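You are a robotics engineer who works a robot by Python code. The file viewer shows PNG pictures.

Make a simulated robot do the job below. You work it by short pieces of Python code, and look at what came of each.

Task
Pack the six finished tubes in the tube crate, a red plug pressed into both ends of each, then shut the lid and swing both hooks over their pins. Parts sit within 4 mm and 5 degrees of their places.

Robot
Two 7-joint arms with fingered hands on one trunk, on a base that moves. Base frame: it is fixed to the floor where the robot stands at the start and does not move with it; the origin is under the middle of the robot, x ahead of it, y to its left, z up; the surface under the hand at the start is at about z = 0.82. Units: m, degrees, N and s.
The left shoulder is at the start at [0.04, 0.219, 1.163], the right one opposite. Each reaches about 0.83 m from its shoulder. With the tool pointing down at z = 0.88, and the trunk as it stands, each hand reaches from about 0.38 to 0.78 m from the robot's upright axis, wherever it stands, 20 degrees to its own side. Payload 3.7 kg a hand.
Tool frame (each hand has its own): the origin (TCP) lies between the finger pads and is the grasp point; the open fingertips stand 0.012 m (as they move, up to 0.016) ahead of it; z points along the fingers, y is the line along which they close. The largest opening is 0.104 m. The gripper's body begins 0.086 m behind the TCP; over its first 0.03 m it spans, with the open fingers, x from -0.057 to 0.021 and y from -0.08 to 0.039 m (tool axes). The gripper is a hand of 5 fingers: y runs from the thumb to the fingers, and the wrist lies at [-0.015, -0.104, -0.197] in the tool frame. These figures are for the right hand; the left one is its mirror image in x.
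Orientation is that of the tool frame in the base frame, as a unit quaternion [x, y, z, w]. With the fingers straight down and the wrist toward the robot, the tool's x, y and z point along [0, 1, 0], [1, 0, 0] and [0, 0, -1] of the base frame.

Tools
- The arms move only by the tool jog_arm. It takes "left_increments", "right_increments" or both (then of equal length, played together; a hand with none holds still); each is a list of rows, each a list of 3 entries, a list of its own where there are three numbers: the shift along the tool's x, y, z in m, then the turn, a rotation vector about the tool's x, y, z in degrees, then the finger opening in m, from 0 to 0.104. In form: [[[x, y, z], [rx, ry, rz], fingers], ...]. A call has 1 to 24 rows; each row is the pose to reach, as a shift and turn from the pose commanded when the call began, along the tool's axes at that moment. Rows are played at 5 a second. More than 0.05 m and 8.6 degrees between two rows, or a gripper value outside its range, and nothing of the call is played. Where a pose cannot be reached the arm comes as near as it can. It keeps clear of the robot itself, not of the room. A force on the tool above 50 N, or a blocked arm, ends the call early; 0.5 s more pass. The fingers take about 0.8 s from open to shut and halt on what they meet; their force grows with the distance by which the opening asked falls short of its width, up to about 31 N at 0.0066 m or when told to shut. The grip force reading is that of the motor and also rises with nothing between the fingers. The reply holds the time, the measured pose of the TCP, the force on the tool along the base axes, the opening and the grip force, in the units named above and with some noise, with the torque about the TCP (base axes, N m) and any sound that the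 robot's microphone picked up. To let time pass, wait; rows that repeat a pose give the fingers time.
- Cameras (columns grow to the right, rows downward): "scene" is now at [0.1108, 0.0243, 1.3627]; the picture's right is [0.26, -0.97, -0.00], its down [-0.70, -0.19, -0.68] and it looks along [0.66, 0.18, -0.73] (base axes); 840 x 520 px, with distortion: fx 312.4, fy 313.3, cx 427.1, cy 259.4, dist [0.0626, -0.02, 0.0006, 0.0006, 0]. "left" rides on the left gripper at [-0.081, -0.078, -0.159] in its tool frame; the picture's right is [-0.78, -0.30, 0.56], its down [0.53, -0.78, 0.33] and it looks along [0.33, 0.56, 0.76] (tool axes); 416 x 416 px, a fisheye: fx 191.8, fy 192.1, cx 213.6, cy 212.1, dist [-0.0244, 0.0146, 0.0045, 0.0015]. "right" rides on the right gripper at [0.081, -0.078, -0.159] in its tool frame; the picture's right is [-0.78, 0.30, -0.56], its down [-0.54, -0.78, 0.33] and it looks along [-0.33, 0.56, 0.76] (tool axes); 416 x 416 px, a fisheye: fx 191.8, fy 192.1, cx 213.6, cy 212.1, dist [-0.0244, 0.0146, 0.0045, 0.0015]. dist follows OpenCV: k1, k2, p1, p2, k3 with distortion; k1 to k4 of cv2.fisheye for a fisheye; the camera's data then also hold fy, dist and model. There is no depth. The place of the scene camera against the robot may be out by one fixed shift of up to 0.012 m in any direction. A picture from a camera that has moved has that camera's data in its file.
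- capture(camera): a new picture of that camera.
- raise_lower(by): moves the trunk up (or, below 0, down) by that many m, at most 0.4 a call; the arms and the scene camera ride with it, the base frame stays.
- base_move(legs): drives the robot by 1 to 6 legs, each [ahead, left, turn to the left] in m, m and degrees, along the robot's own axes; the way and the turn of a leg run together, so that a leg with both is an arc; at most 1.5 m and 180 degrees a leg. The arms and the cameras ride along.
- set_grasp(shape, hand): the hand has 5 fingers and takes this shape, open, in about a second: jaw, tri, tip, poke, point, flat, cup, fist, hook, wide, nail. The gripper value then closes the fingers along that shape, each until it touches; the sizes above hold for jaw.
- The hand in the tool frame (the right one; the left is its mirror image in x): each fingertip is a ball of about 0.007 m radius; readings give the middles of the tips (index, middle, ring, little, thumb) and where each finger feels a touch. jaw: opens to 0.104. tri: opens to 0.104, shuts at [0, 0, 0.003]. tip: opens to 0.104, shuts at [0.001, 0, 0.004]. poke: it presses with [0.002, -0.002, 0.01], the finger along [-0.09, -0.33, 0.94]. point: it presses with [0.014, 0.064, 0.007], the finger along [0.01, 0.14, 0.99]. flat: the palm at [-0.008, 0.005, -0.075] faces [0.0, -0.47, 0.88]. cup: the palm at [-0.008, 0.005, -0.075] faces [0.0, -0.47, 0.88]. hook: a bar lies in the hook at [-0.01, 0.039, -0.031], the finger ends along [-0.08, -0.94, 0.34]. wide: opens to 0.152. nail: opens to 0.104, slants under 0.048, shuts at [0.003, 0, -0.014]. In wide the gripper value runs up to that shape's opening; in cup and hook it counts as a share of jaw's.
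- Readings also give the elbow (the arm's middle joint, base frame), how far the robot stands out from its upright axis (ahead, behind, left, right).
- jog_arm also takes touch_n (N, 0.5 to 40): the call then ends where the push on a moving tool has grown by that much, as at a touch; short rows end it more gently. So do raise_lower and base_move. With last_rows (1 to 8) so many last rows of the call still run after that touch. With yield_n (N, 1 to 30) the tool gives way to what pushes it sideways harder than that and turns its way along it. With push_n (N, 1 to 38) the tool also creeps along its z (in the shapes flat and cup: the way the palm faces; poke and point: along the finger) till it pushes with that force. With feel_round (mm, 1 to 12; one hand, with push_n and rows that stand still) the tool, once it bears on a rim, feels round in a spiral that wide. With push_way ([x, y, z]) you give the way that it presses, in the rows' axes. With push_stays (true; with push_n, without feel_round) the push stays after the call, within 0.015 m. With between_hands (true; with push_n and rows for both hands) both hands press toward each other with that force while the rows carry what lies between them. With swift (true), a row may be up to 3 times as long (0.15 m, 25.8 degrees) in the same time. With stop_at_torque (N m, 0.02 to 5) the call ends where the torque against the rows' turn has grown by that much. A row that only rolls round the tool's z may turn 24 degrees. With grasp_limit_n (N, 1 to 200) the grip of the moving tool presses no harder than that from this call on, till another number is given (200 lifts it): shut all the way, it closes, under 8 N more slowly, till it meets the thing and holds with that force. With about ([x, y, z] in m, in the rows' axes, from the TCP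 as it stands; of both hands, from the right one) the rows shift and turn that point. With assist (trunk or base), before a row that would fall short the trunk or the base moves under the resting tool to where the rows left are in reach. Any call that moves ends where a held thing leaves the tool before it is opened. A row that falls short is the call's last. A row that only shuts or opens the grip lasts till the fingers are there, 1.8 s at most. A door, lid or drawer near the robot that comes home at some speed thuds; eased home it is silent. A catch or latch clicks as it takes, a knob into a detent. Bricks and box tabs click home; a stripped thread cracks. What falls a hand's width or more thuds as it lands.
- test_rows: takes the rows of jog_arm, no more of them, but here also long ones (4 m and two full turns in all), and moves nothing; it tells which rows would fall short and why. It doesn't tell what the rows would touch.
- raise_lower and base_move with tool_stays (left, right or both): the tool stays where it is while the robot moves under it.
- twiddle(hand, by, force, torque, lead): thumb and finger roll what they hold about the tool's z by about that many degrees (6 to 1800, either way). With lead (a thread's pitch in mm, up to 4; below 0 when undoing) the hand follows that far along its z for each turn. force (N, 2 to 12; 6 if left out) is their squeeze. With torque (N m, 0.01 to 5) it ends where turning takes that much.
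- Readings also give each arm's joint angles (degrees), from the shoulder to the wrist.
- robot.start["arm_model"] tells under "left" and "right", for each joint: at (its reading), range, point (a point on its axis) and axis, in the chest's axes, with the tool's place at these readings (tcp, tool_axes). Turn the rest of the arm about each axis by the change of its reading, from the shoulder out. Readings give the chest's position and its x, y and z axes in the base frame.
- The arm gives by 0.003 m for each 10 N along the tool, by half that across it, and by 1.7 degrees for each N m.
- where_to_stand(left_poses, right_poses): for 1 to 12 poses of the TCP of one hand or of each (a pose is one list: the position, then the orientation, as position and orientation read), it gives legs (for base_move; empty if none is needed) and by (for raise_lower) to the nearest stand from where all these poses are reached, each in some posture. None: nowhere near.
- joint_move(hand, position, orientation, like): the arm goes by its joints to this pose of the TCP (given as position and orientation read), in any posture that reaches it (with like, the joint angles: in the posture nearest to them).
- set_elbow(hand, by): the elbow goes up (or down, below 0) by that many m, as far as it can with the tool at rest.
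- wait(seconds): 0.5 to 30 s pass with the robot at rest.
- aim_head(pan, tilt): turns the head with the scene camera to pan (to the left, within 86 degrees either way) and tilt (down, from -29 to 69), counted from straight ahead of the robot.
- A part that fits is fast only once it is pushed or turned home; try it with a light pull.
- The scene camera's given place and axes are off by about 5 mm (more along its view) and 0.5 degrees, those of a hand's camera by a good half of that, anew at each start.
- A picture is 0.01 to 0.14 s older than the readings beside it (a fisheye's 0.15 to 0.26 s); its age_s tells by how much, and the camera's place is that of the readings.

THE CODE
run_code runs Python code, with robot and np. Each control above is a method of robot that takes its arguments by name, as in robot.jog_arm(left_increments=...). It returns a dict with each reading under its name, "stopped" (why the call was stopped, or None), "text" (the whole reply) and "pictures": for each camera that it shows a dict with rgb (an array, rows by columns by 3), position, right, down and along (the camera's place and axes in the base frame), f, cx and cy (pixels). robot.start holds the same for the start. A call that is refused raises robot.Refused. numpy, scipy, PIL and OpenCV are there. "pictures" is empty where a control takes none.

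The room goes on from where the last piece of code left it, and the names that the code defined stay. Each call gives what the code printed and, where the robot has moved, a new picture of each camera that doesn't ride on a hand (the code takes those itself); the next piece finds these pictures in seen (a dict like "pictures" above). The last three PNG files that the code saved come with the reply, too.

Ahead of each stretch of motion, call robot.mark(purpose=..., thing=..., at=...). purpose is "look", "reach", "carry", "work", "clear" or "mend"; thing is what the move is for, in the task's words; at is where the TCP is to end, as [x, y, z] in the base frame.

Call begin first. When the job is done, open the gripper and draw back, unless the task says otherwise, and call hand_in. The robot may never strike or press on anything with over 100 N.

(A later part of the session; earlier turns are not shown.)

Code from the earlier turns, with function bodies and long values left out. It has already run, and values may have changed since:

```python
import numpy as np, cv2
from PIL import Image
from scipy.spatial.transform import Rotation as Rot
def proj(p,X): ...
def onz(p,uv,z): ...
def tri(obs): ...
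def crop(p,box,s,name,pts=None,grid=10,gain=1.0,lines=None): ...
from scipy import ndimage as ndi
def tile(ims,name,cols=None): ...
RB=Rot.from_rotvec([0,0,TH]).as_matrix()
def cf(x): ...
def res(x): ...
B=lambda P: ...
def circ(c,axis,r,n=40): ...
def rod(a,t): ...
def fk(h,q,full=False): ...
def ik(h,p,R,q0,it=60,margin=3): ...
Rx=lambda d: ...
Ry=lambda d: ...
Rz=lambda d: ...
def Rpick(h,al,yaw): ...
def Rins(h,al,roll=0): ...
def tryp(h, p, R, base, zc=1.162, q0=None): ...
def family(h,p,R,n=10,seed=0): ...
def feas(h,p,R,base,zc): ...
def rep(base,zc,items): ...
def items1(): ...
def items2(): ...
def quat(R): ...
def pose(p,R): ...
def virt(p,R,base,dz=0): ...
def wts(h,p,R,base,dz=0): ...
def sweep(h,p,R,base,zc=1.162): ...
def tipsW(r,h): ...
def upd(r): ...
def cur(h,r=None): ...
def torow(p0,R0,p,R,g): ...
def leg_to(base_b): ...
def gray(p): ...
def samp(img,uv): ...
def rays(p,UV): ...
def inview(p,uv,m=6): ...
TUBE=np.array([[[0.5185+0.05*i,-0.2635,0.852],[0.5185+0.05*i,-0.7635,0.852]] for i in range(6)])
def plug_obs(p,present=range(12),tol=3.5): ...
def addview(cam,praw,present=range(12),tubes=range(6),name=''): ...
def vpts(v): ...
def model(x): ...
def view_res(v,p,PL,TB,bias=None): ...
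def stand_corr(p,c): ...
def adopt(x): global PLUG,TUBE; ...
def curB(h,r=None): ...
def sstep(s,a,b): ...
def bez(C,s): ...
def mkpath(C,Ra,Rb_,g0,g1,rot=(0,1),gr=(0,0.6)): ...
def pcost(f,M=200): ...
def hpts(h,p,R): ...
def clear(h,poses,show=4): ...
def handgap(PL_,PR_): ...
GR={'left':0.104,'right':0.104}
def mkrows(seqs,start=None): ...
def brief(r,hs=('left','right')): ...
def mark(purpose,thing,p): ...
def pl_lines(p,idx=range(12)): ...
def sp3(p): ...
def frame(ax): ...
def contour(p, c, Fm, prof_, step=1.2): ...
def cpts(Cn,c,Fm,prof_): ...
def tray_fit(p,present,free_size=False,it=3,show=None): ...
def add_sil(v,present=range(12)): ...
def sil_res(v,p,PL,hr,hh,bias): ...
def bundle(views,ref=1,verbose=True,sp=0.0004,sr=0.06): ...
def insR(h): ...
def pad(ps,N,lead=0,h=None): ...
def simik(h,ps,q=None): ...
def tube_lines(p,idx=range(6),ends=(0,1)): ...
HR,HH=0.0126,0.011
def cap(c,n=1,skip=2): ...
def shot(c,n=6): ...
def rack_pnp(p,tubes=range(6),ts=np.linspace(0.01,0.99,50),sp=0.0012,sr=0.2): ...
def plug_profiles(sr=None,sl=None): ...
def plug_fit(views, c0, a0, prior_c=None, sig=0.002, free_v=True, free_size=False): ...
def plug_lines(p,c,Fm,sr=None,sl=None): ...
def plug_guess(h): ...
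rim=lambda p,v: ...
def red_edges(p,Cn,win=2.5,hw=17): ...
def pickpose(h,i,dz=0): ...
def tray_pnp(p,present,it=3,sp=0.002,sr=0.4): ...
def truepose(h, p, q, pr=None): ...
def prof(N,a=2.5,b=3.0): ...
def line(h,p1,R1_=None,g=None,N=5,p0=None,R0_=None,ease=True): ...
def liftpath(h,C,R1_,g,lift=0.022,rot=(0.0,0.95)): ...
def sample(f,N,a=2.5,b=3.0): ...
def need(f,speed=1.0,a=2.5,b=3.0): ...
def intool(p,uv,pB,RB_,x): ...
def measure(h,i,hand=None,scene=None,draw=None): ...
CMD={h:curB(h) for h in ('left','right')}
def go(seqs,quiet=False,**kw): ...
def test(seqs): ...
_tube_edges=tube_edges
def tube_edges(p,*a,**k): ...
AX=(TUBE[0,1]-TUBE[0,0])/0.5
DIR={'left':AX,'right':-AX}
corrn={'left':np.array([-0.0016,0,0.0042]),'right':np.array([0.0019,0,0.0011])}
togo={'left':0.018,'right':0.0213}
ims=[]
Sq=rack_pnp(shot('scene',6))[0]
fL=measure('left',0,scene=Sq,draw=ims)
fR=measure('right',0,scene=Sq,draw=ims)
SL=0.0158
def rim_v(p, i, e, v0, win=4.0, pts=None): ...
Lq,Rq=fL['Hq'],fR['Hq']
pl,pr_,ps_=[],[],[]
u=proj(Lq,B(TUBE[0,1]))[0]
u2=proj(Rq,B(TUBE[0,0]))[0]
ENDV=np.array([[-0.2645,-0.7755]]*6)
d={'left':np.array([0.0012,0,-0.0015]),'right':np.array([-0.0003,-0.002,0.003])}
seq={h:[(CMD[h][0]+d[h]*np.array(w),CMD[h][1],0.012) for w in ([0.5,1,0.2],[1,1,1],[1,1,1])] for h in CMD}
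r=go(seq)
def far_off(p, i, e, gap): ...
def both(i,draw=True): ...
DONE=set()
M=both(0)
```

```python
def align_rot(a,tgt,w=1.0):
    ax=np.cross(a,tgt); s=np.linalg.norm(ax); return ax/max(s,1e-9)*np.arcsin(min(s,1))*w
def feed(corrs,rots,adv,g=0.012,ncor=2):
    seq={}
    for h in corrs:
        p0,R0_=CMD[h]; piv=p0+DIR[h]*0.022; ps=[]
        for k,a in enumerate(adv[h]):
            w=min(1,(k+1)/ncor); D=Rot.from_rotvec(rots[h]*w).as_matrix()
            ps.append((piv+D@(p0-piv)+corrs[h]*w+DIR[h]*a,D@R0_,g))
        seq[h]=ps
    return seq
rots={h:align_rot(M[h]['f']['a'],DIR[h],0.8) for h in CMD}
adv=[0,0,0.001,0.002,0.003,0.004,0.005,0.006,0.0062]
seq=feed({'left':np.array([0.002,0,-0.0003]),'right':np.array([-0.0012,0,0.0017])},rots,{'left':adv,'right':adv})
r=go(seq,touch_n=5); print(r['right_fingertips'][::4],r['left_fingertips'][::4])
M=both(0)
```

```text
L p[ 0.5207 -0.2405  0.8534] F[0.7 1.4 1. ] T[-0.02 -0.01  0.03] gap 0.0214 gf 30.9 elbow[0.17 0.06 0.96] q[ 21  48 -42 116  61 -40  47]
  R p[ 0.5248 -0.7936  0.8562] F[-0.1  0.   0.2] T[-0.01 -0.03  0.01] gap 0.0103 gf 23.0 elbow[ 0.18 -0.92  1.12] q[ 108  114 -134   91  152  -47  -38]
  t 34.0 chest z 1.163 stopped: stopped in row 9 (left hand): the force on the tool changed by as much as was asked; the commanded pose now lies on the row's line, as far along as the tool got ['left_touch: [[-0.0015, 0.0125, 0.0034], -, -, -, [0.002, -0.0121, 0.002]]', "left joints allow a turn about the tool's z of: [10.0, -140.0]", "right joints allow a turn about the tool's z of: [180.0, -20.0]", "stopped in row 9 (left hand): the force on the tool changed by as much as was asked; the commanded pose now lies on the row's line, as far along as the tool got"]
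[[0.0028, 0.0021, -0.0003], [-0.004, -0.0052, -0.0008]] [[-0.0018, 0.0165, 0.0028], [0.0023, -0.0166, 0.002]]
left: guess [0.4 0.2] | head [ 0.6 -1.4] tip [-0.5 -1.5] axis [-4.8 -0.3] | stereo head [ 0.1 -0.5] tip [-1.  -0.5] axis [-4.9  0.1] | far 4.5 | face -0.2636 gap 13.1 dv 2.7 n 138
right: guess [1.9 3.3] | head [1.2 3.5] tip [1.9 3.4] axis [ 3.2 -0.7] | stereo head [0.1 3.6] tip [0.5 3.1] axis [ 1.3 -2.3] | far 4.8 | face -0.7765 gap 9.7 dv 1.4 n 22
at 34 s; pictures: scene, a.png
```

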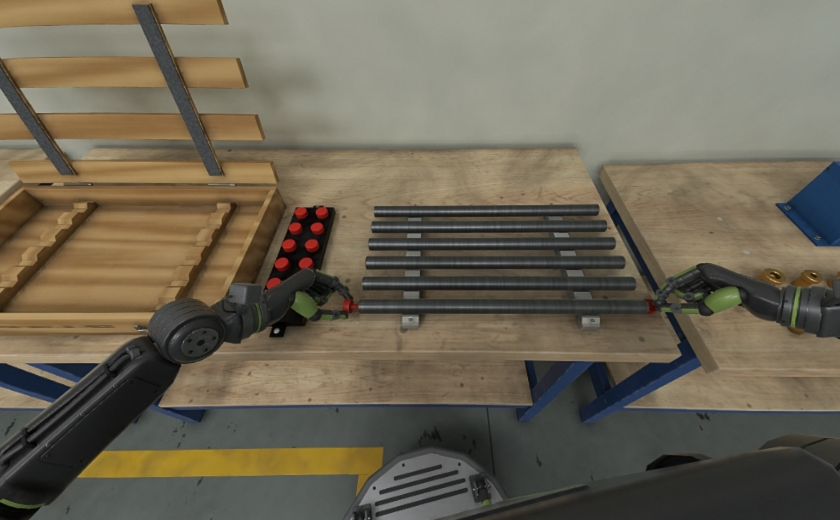

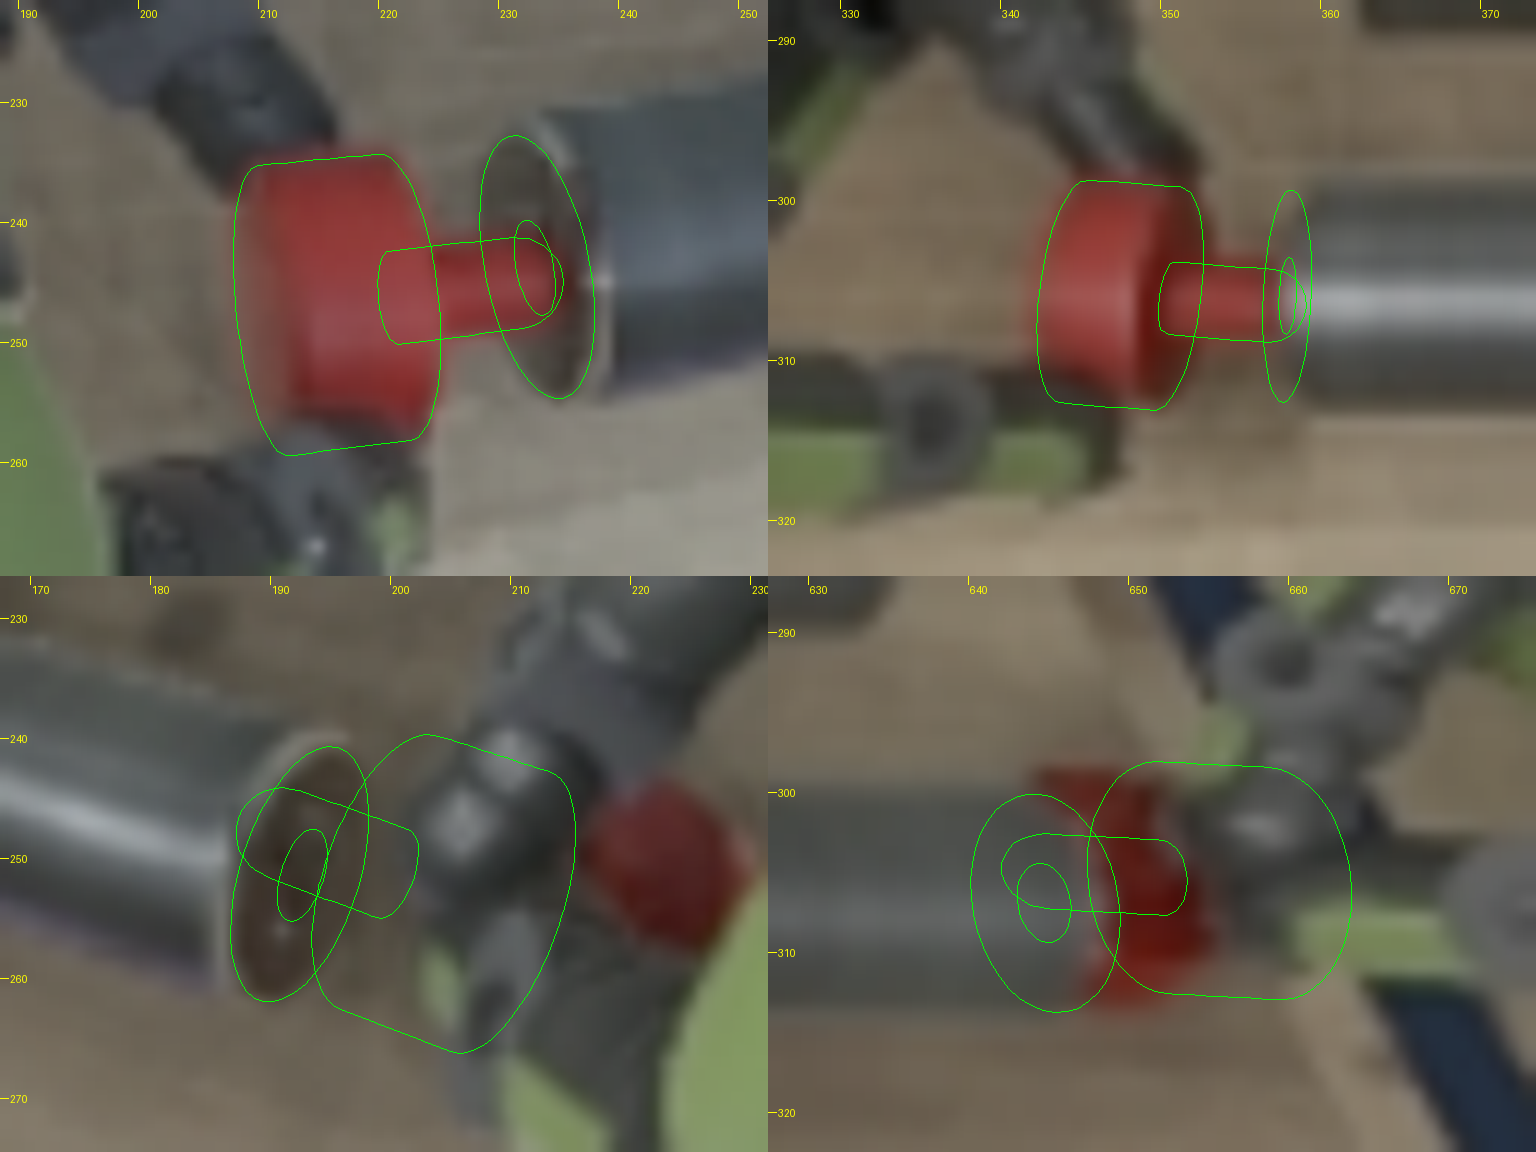

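```python
Rx_=shot('right',4); Sx=shot('scene',4); Lx=shot('left',4)
crop(Rx_,(0,0,416,416),3,'a.png',grid=20,gain=1.3)
tile([crop(Sx,(600,260,720,370),8,None,gain=1.4),crop(Lx,(340,160,416,250),10,None,gain=1.4)],'b.png')
Image.fromarray(Sx['rgb']).save('c.png')
```

```text
at 34 s; pictures: a.png, b.png, c.png
```

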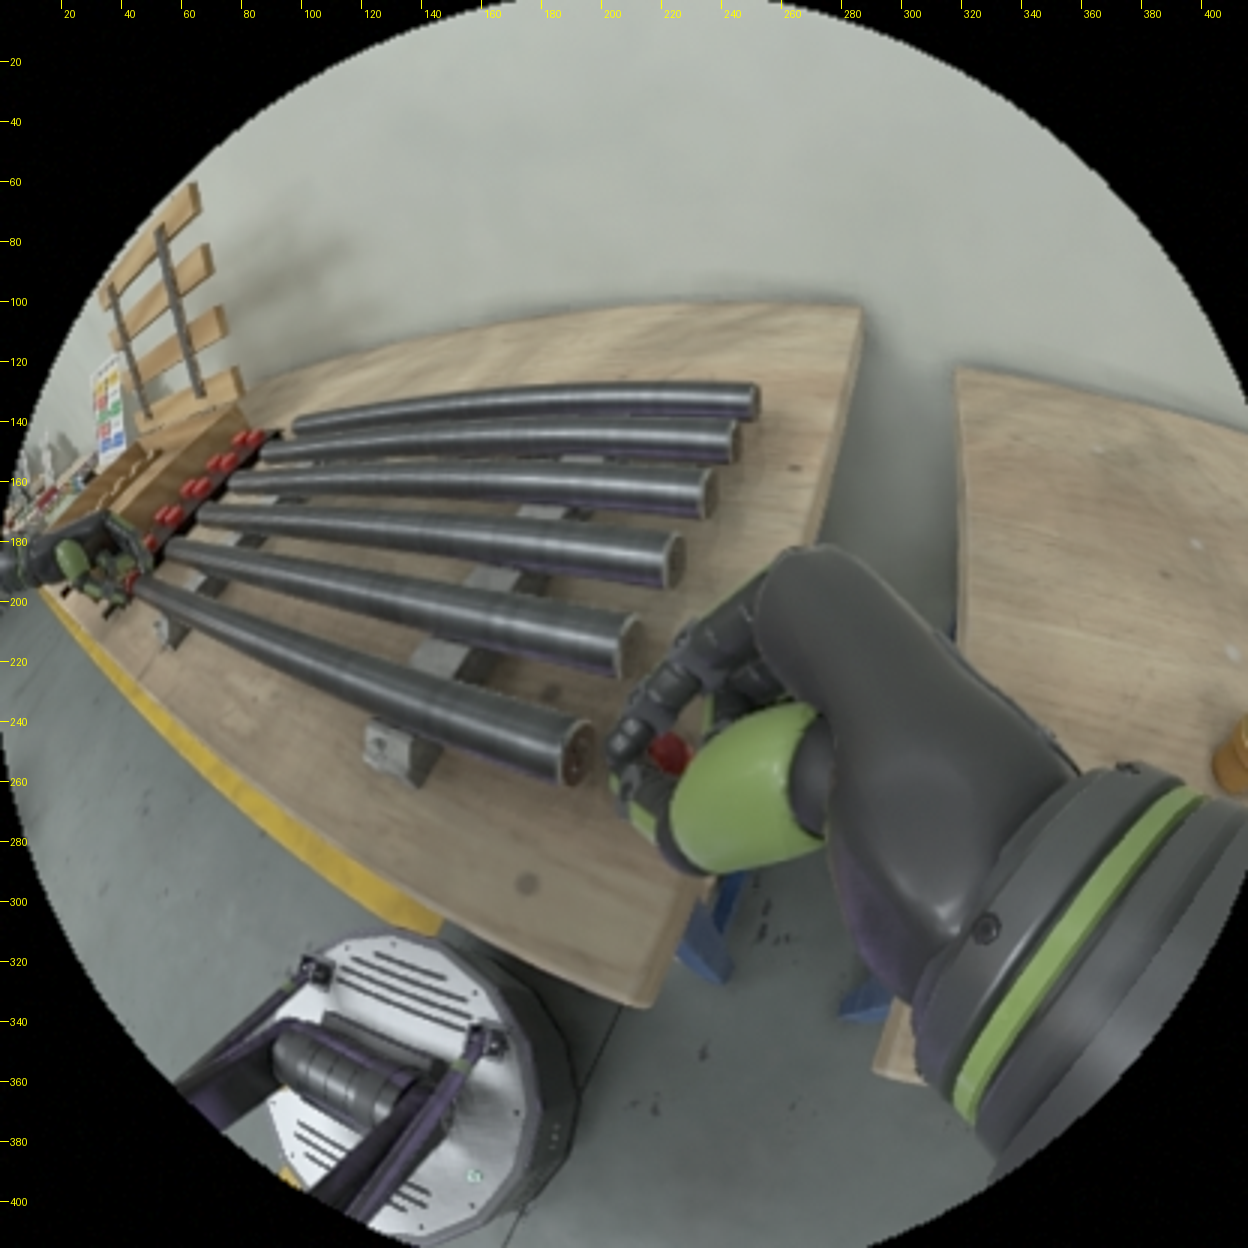

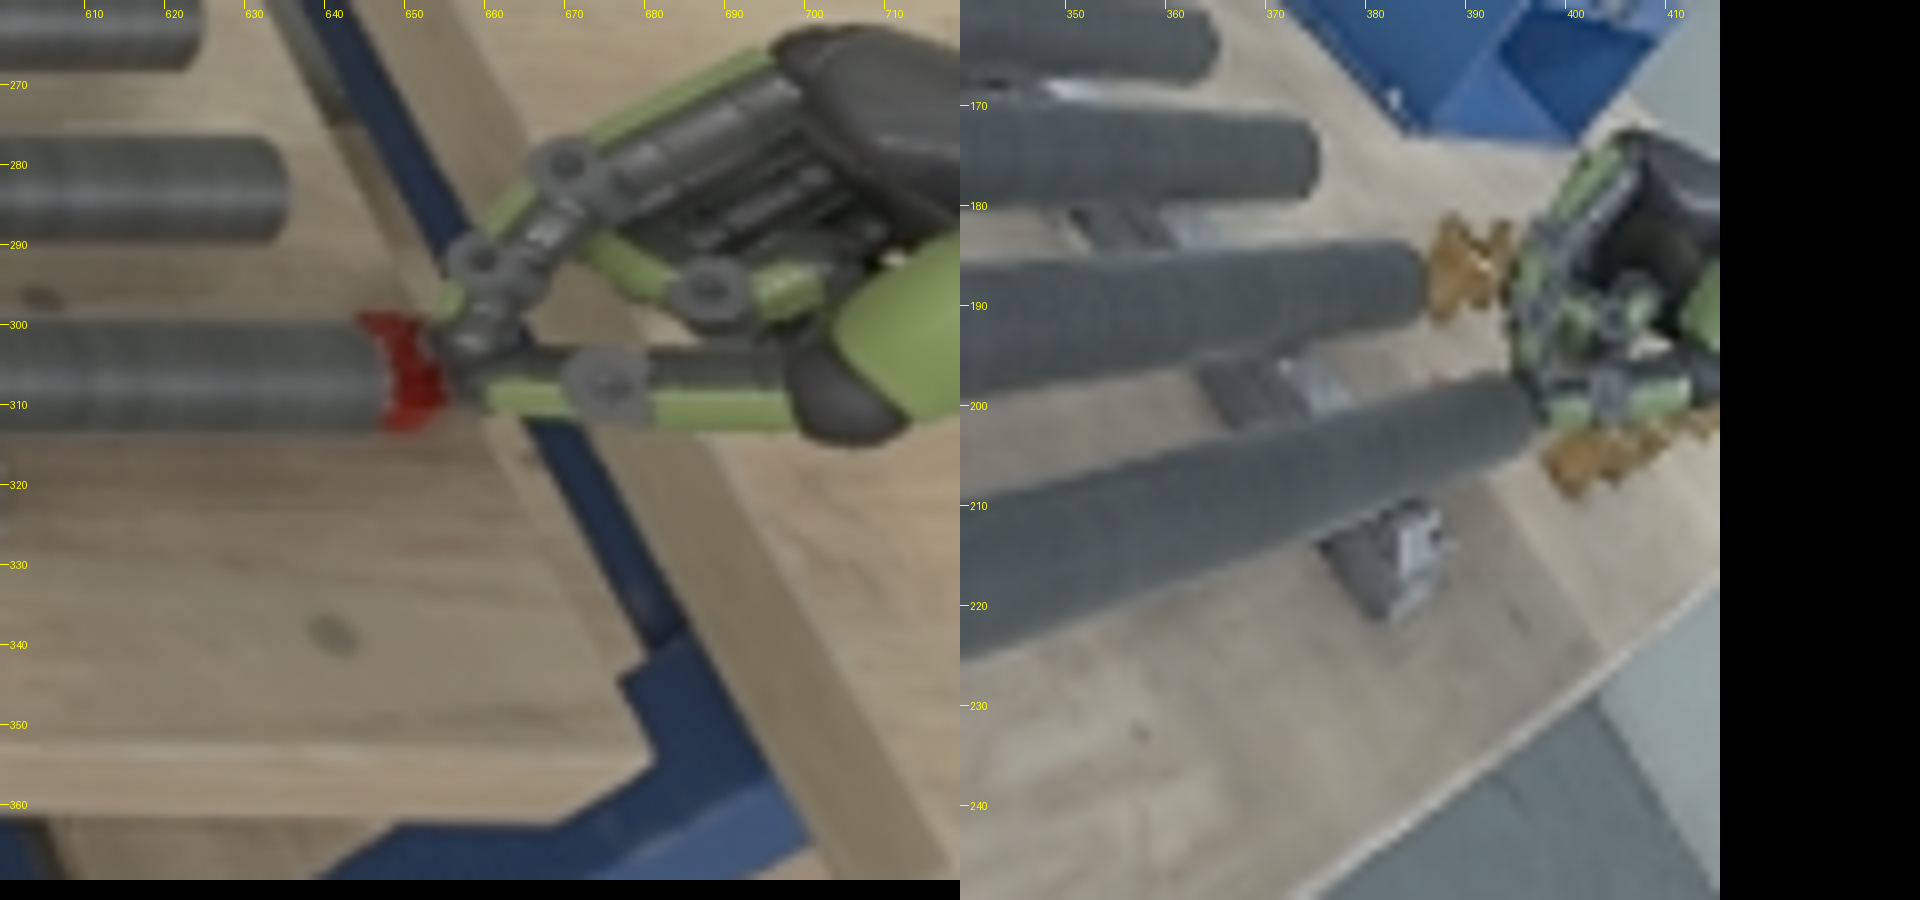

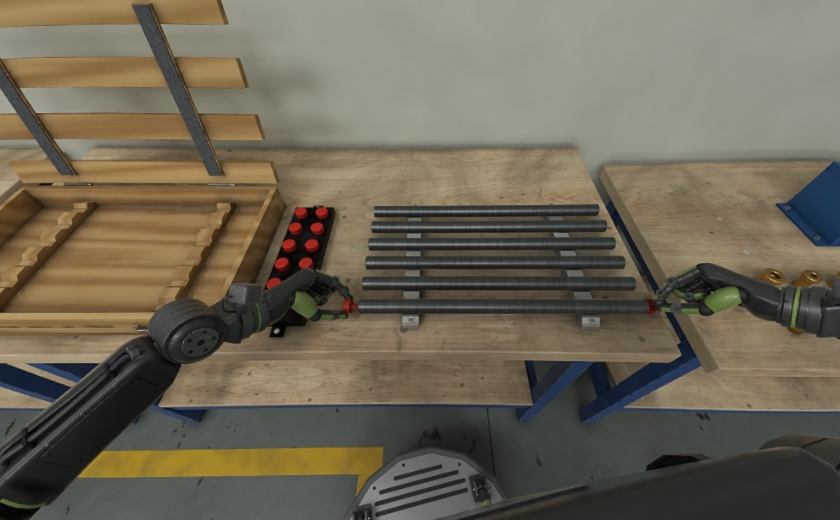

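```python
Rq=rack_pnp(shot('right',8))[0]; Sq=rack_pnp(shot('scene',8))[0]
tile([crop(Rq,(195,225,255,280),14,None,gain=1.8),crop(Sq,(630,285,680,330),17,None,gain=1.8)],'a.png')
print(onz(Rq,(223,251),0.8355)@RB,onz(Sq,(648,306),0.8355)@RB,tri([(Rq,(223,251)),(Sq,(648,306))]))
print(hpts('right',*curB('right'))[:6]); print(tipsW(r,'right')@RB)
print('table edge',[ (onz(Rq,q,0.8227)@RB).round(4) for q in [(228,302),(213,333),(270,170)]])
```

```text
[ 0.5386 -0.8021  0.8355] [ 0.5326 -0.7962  0.8355] (array([ 0.6753, -0.6893,  0.8302]), [array([-0.3,  2. ]), array([-0.3, -1.3])])
[[ 0.5444 -0.7882  0.853 ]
 [ 0.5045 -0.7916  0.8527]
 [ 0.5586 -0.8416  0.9122]
 [ 0.537  -0.8527  0.852 ]
 [ 0.5433 -0.8339  0.856 ]
 [ 0.5506 -0.8145  0.8621]]
[[ 0.5267 -0.7918  0.8585]
 [ 0.5261 -0.8432  0.8901]
 [ 0.5257 -0.8585  0.8807]
 [ 0.5254 -0.871   0.876 ]
 [ 0.5199 -0.7973  0.8537]]
table edge [array([ 0.4879, -0.8259,  0.8227]), array([ 0.4508, -0.8243,  0.8227]), array([ 0.704 , -0.8207,  0.8227])]
at 34 s; pictures: a.png
```

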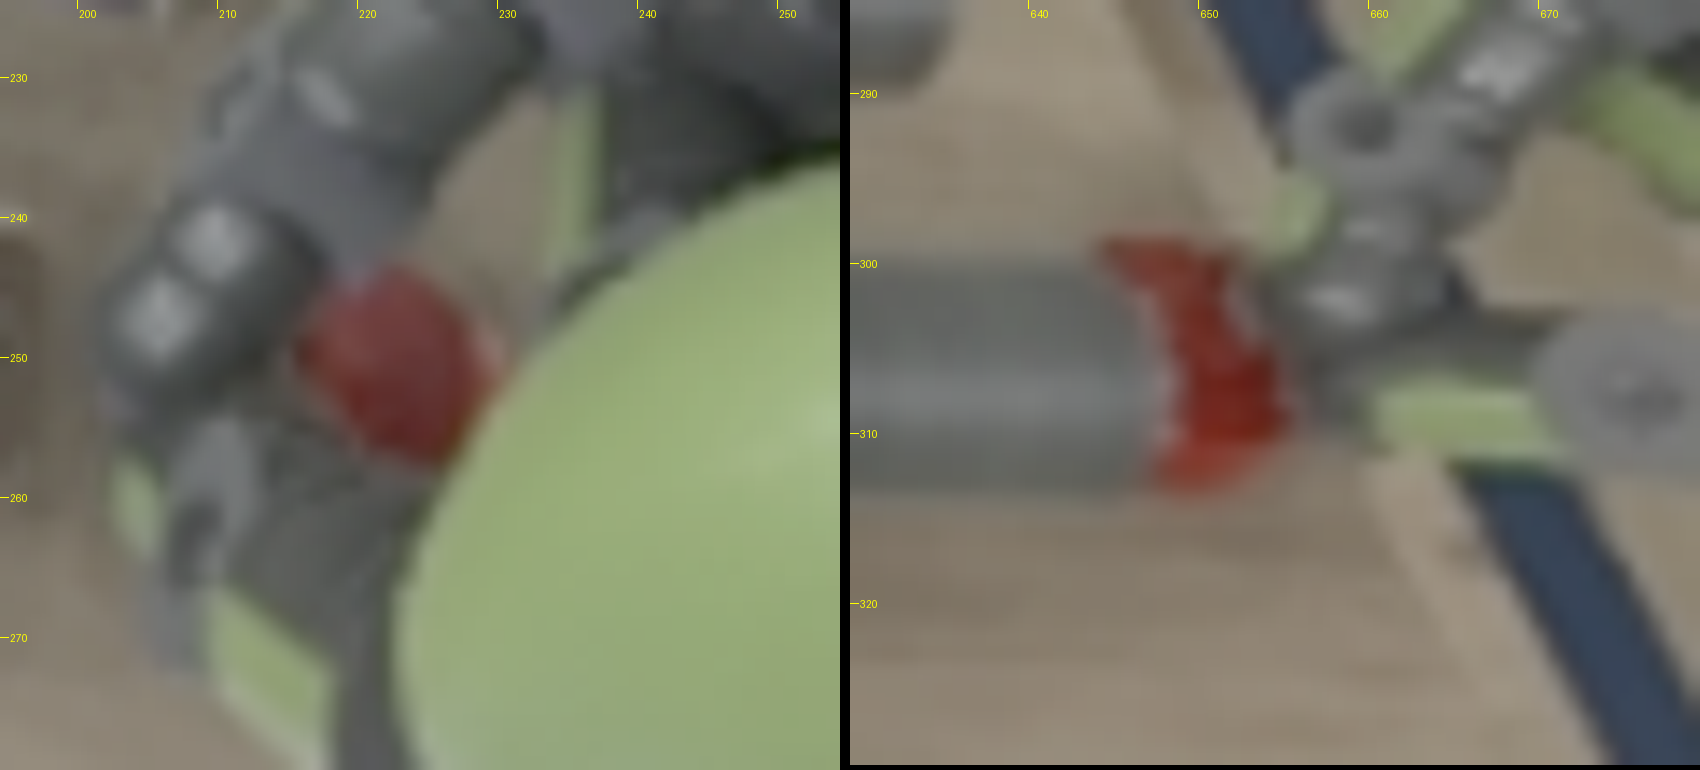

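```python
h='left'; p0,R0_=CMD[h]; rv=align_rot(M[h]['f']['a'],DIR[h],1.0); print(np.degrees(rv),p0)
piv=p0+DIR[h]*0.010; ps=[]
for k,a in enumerate([-0.0005,-0.0005,0.001,0.0025,0.004,0.0055,0.007,0.0072]):
    w=min(1,(k+1)/2); D=Rot.from_rotvec(rv*w).as_matrix(); ps.append((piv+D@(p0-piv)+DIR[h]*a+np.array([0,0,0.0005])*w,D@R0_,0.012))
r=go({h:ps},touch_n=8); print(r['left_fingertips'][::4])
def one(h,i,name='a.png'):
    e=0 if h=='left' else 1; sg=1-2*e
    Sq=rack_pnp(shot('scene',6))[0]; Hq=rack_pnp(shot(h,6))[0]; ims=[]
    A,Bp=TUBE[i]; ax=(Bp-A)/np.linalg.norm(Bp-A); off=lambda c:(c-(A+ax*((c-A)@ax)))[[0,2]]*1000
    a=np.array([rim_v(Hq,j,e,ENDV[j,e]) for j in range(6)]); b=np.array([rim_v(Sq,j,e,ENDV[j,e]-sg*0.002) for j in range(6)])
    oth=[j for j in range(6) if j!=i and j not in DONE]; dv=np.nanmedian((a-b)[oth])-sg*0.0022 if len(oth) else 0.001
    Sq['position']=Sq['position']+B([0,dv,0])
    c0,a0=plug_guess(h); f=plug_fit([Hq,Sq],c0,a0,free_v=True); f2=plug_fit([Hq,Sq],c0,a0,free_v=False)
    face=a[i] if np.isfinite(a[i]) else ENDV[i,e]; gap=(f['c'][1]-face)*sg
    print(f"{h}: guess {off(c0).round(1)} | head {off(f['c']).round(1)} tip {off(f['c']+f['a']*0.012).round(1)} axis {np.degrees(f['a'][[0,2]]).round(1)} | stereo head {off(f2['c']).round(1)} tip {off(f2['c']+f2['a']*0.012).round(1)} | faces {a} gap {gap*1000:.1f} dv {dv*1000:.1f} n {f['n']}")
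    for p,ps_,w,s in ((Hq,f['poses'][0],32,14),(Sq,f['poses'][1],24,18)):
        u,v_=proj(p,ps_[0])[0]; box=(u-w,v_-w*0.75,u+w,v_+w*0.75)
        ims.append(crop(p,box,s,None,gain=1.4,lines=plug_lines(p,*ps_)+[proj(p,B(circ(A+ax*((face-A[1])/ax[1]),[0,1,0],rr))) for rr in (0.0119,0.0043)]))
        ims.append(crop(p,box,s,None,gain=1.4))
    tile(ims,name,2); return dict(f=f,st=f2,gap=gap,H=Hq,S=Sq)
M['left']=one('left',0)
```

```text
[-0.2618 -0.0009  5.0449] [ 0.5207 -0.2405  0.8534]
  L p[ 0.5199 -0.2468  0.8551] F[-0.3  5.5 -0.9] T[ 0.06 -0.   -0.01] gap 0.0209 gf 30.8 elbow[0.16 0.06 0.95] q[ 18  46 -40 119  50 -42  57]
  t 36.1 chest z 1.1623 stopped: None ['left_touch: [[-0.0001, 0.0133, 0.0028], -, -, -, [0.001, -0.0122, 0.0016]]', "left joints allow a turn about the tool's z of: [20.0, -130.0]"]
[[-0.0001, 0.0162, 0.0035], [0.0011, -0.0171, 0.0017]]
left: guess [0.3 1.9] | head [0.9 0.7] tip [1.7 0.7] axis [3.7 0.2] | stereo head [1.  0.7] tip [1.7 0.7] | faces [    nan -0.2636 -0.2635 -0.2634 -0.2636 -0.264 ] gap 8.5 dv 1.0 n 114
at 36 s; pictures: scene, a.png
```

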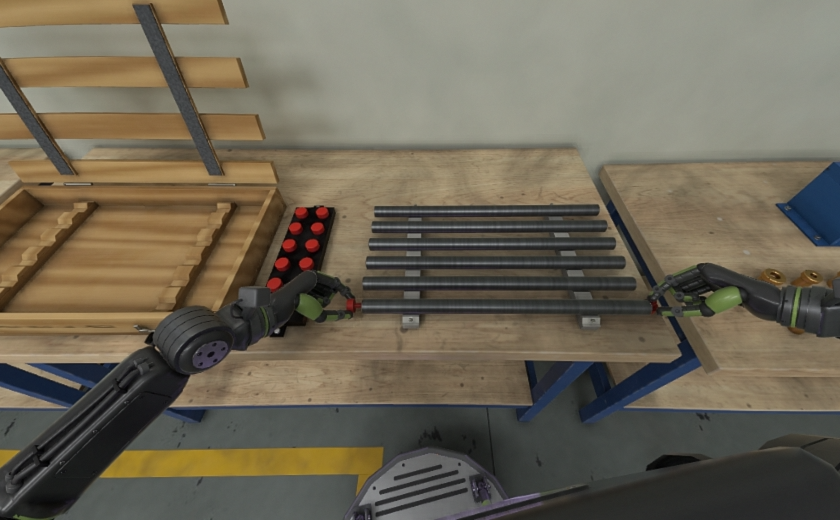

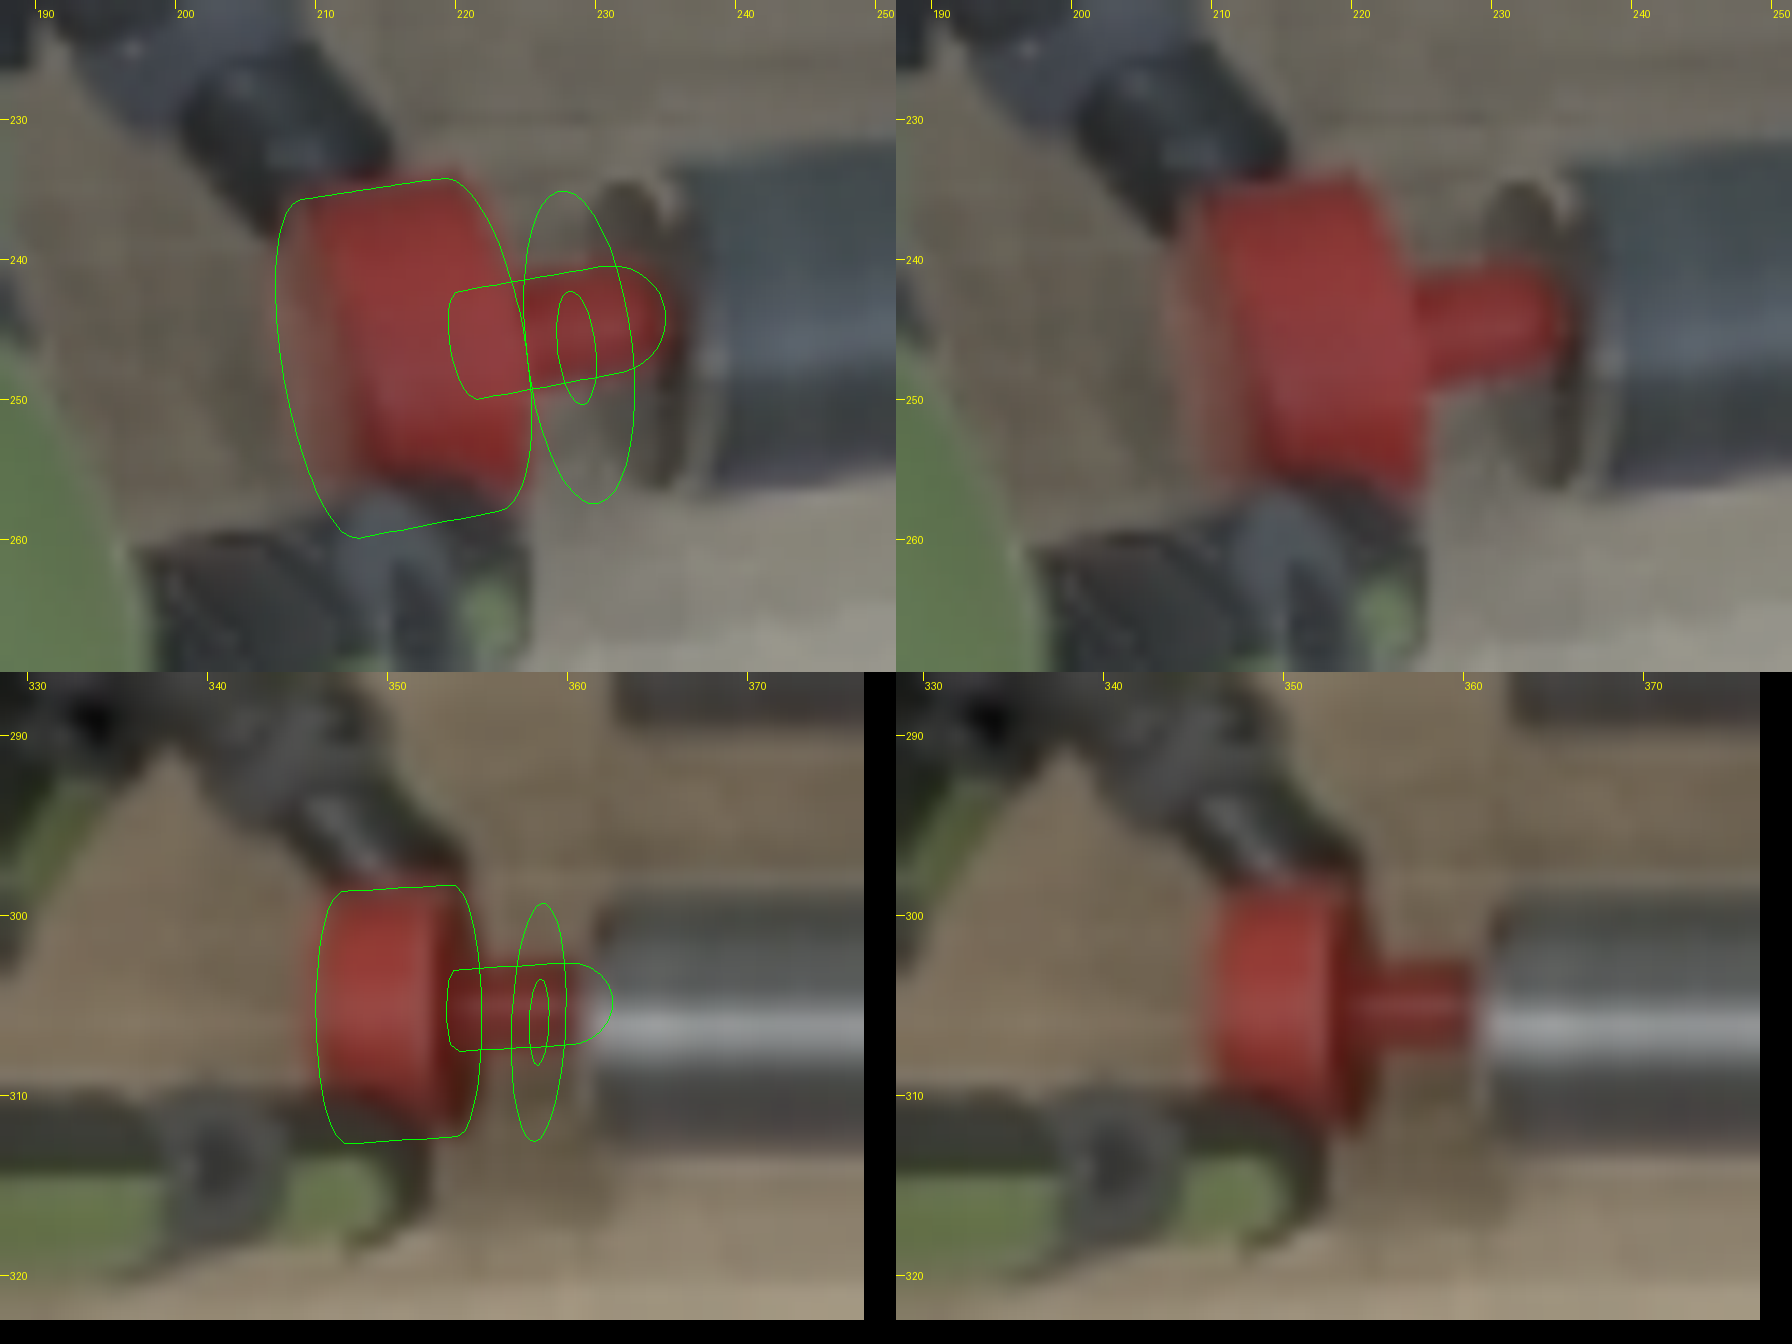

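```python
CMD['right']=curB('right')
pL,RL=CMD['left']; pR,RR=CMD['right']; psL=[];psR=[]; piv=pL+DIR['left']*0.022
aL=[0,0,0.001,0.002,0.003,0.004,0.005,0.006,0.007,0.008,0.009,0.0092]
aR=[0.002,0.004,0.005,0.006,0.007,0.008,0.009,0.010,0.011,0.012,0.0125,0.0126]
for k,(a,b) in enumerate(zip(aL,aR)):
    w=min(1,(k+1)/2); D=Rz(-2.5*w)
    psL.append((piv+D@(pL-piv)+DIR['left']*a+np.array([-0.0013,0,-0.0005])*w,D@RL,0.012))
    psR.append((pR+DIR['right']*b+np.array([-0.002,0,0.0])*w,RR,0.0))
r=go({'left':psL,'right':psR},touch_n=10); print(r['left_fingertips'][::4],r['right_fingertips'][::4])
ENDV[0]=[-0.269,-0.780]
M['left']=one('left',0)
Rq=shot('right',4); Sq=M['left']['S']
tile([crop(Rq,(175,225,255,280),11,None,gain=1.8),crop(Sq,(630,285,680,330),14,None,gain=1.8)],'b.png')
```

```text
L p[ 0.5214 -0.2462  0.8528] F[-1.7  4.3  0.3] T[-0.02  0.02 -0.05] gap 0.0212 gf 31.3 elbow[0.16 0.06 0.95] q[ 20  47 -41 118  56 -41  52]
  R p[ 0.5227 -0.7901  0.8563] F[-0.  -0.1  0.2] T[-0.02  0.01 -0.01] gap 0.0 gf 31.0 elbow[ 0.17 -0.92  1.12] q[ 108  114 -134   93  151  -46  -37]
  t 38.1 chest z 1.1623 stopped: stopped in row 8 (right hand): the force on the tool changed by as much as was asked; the commanded pose now lies on the row's line, as far along as the tool got ['left_touch: [[-0.0006, 0.0122, 0.0035], -, -, -, [0.0004, -0.0131, 0.0017]]', "left joints allow a turn about the tool's z of: [10.0, -130.0]", "right joints allow a turn about the tool's z of: [190.0, -20.0]", "stopped in row 8 (right hand): the force on the tool changed by as much as was asked; the commanded pose now lies on the row's line, as far along as the tool got"]
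[[-0.0001, 0.0162, 0.0035], [0.0002, -0.0173, 0.0021]] [[0.0049, -0.0153, -0.0052], [-0.0053, 0.0104, -0.0054]]
left: guess [ 1.4 -0.4] | head [ 1.8 -0.2] tip [ 2.4 -0.2] axis [ 3.  -0.1] | stereo head [0.8 1.6] tip [1.3 1.8] | faces [-0.2696 -0.2639 -0.2638 -0.2632 -0.2632 -0.2641] gap 12.9 dv 0.4 n 139
at 39 s; pictures: scene, a.png, b.png
```

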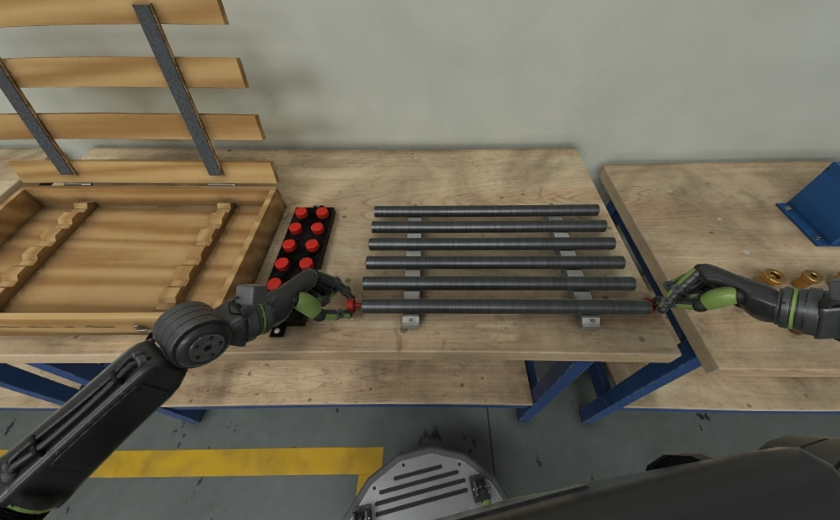

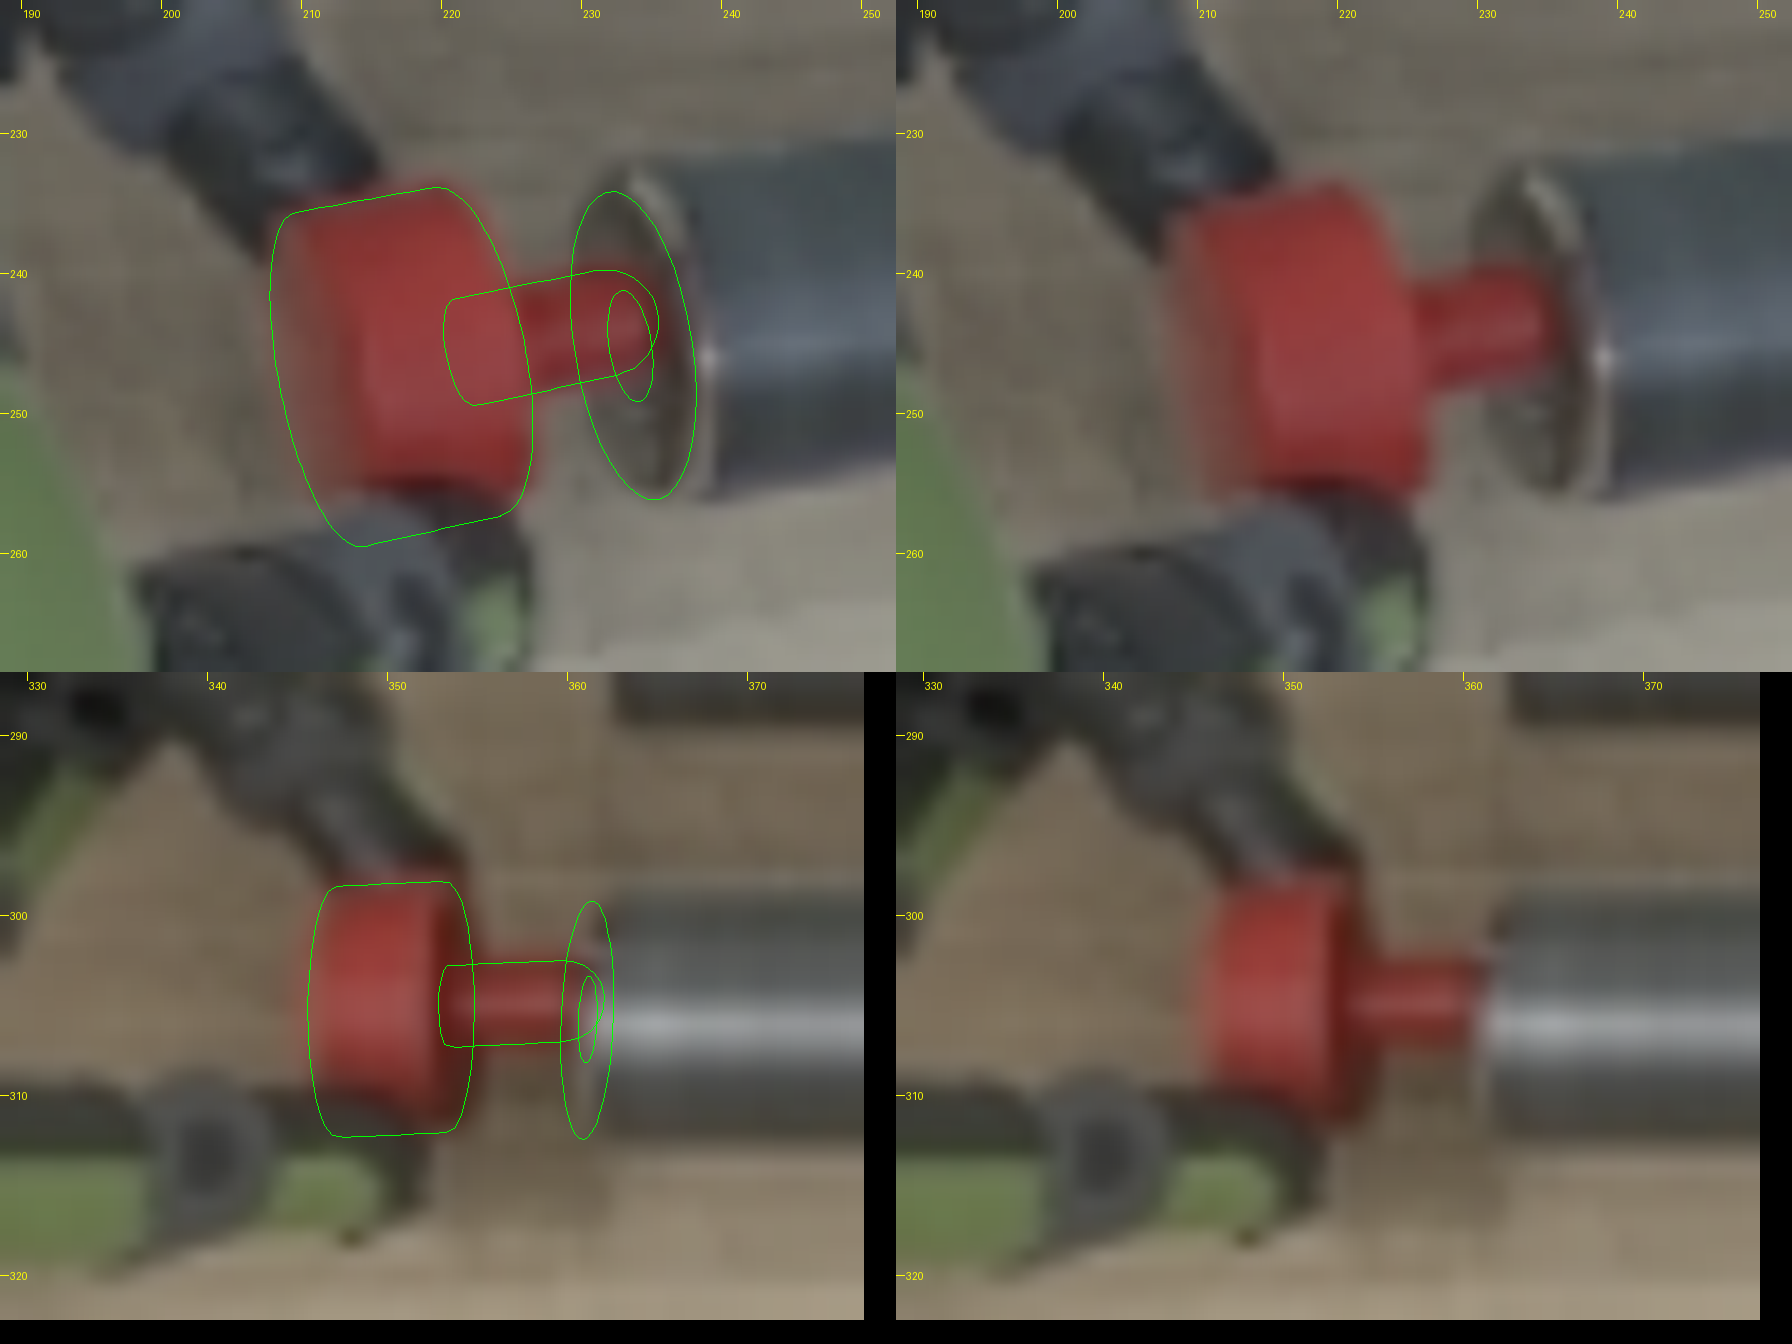

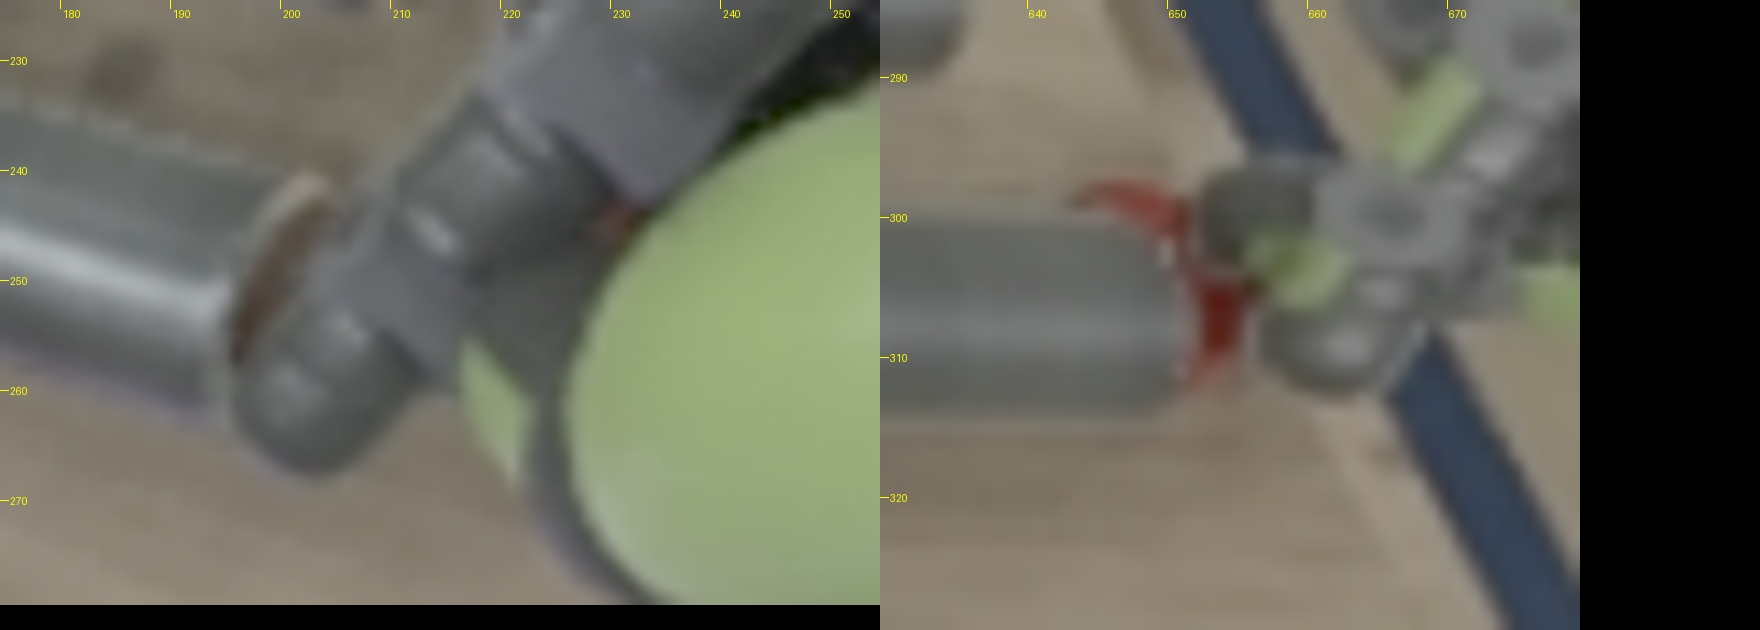

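```python
mark('mend','red plug that fell',[0.535,-0.80,0.90])
pL,RL=CMD['left']; pR,RR=CMD['right']; print(pL,pR)
piv=pL+DIR['left']*0.022; psL=[]
for wb,w in ((0.7,0),(1,0.3),(1,0.7),(1,1),(1,1),(1,1),(1,1)):
    D=Rz(-2.5*w); psL.append((piv+D@(pL-piv)-DIR['left']*0.0025*wb+np.array([-0.002,0,-0.0006])*w,D@RL,0.012))
psR=[(pR+np.array([0.008,-0.016,0.045])*w,RR,g) for w,g in ((0.12,0),(0.35,0),(0.6,0.0),(0.8,0.02),(0.94,0.04),(0.995,0.04),(1,0.04))]
r=go({'left':psL,'right':psR}); print(r['left_fingertips'][::4],r['right_fingertips'][::4])
M['left']=one('left',0)
Rq=shot('right',6); Sq=M['left']['S']
tile([crop(Rq,(175,205,265,285),10,None,gain=1.6),crop(Sq,(625,280,685,330),15,None,gain=1.6)],'b.png')
```

```text
[ 0.5214 -0.2462  0.8528] [ 0.5227 -0.7901  0.8563]
  L p[ 0.5197 -0.2447  0.8506] F[-0.3  0.2 -1.2] T[ 0.04 -0.01  0.01] gap 0.0234 gf 14.6 elbow[0.17 0.07 0.96] q[ 21  48 -42 116  62 -39  46]
  R p[ 0.5309 -0.8072  0.9014] F[-0.4  0.1  0.1] T[-0.01 -0.02  0.  ] gap 0.0421 gf 0.1 elbow[ 0.17 -0.92  1.13] q[ 103  114 -123   92  149  -52  -31]
  t 40.5 chest z 1.1618 stopped: None ['left_touch: [[-0.0004, 0.0111, 0.003], -, -, -, [-0.0006, -0.0131, 0.0028]]', "left joints allow a turn about the tool's z of: [10.0, -140.0]", "right joints allow a turn about the tool's z of: [160.0, -30.0]"]
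[[-0.0008, 0.016, 0.0028], [-0.0023, -0.0177, 0.0035]] [[-0.0001, 0.027, 0.0035], [0.0003, -0.0277, 0.0034]]
left: guess [-0.6 -2.5] | head [-1.3  0.6] tip [-0.7  0.9] axis [3.  1.2] | stereo head [-1.6  1.3] tip [-1.   1.6] | faces [-0.2693 -0.2636 -0.2634 -0.2628 -0.263  -0.2626] gap 13.5 dv 1.1 n 142
at 40 s; pictures: scene, a.png, b.png
```

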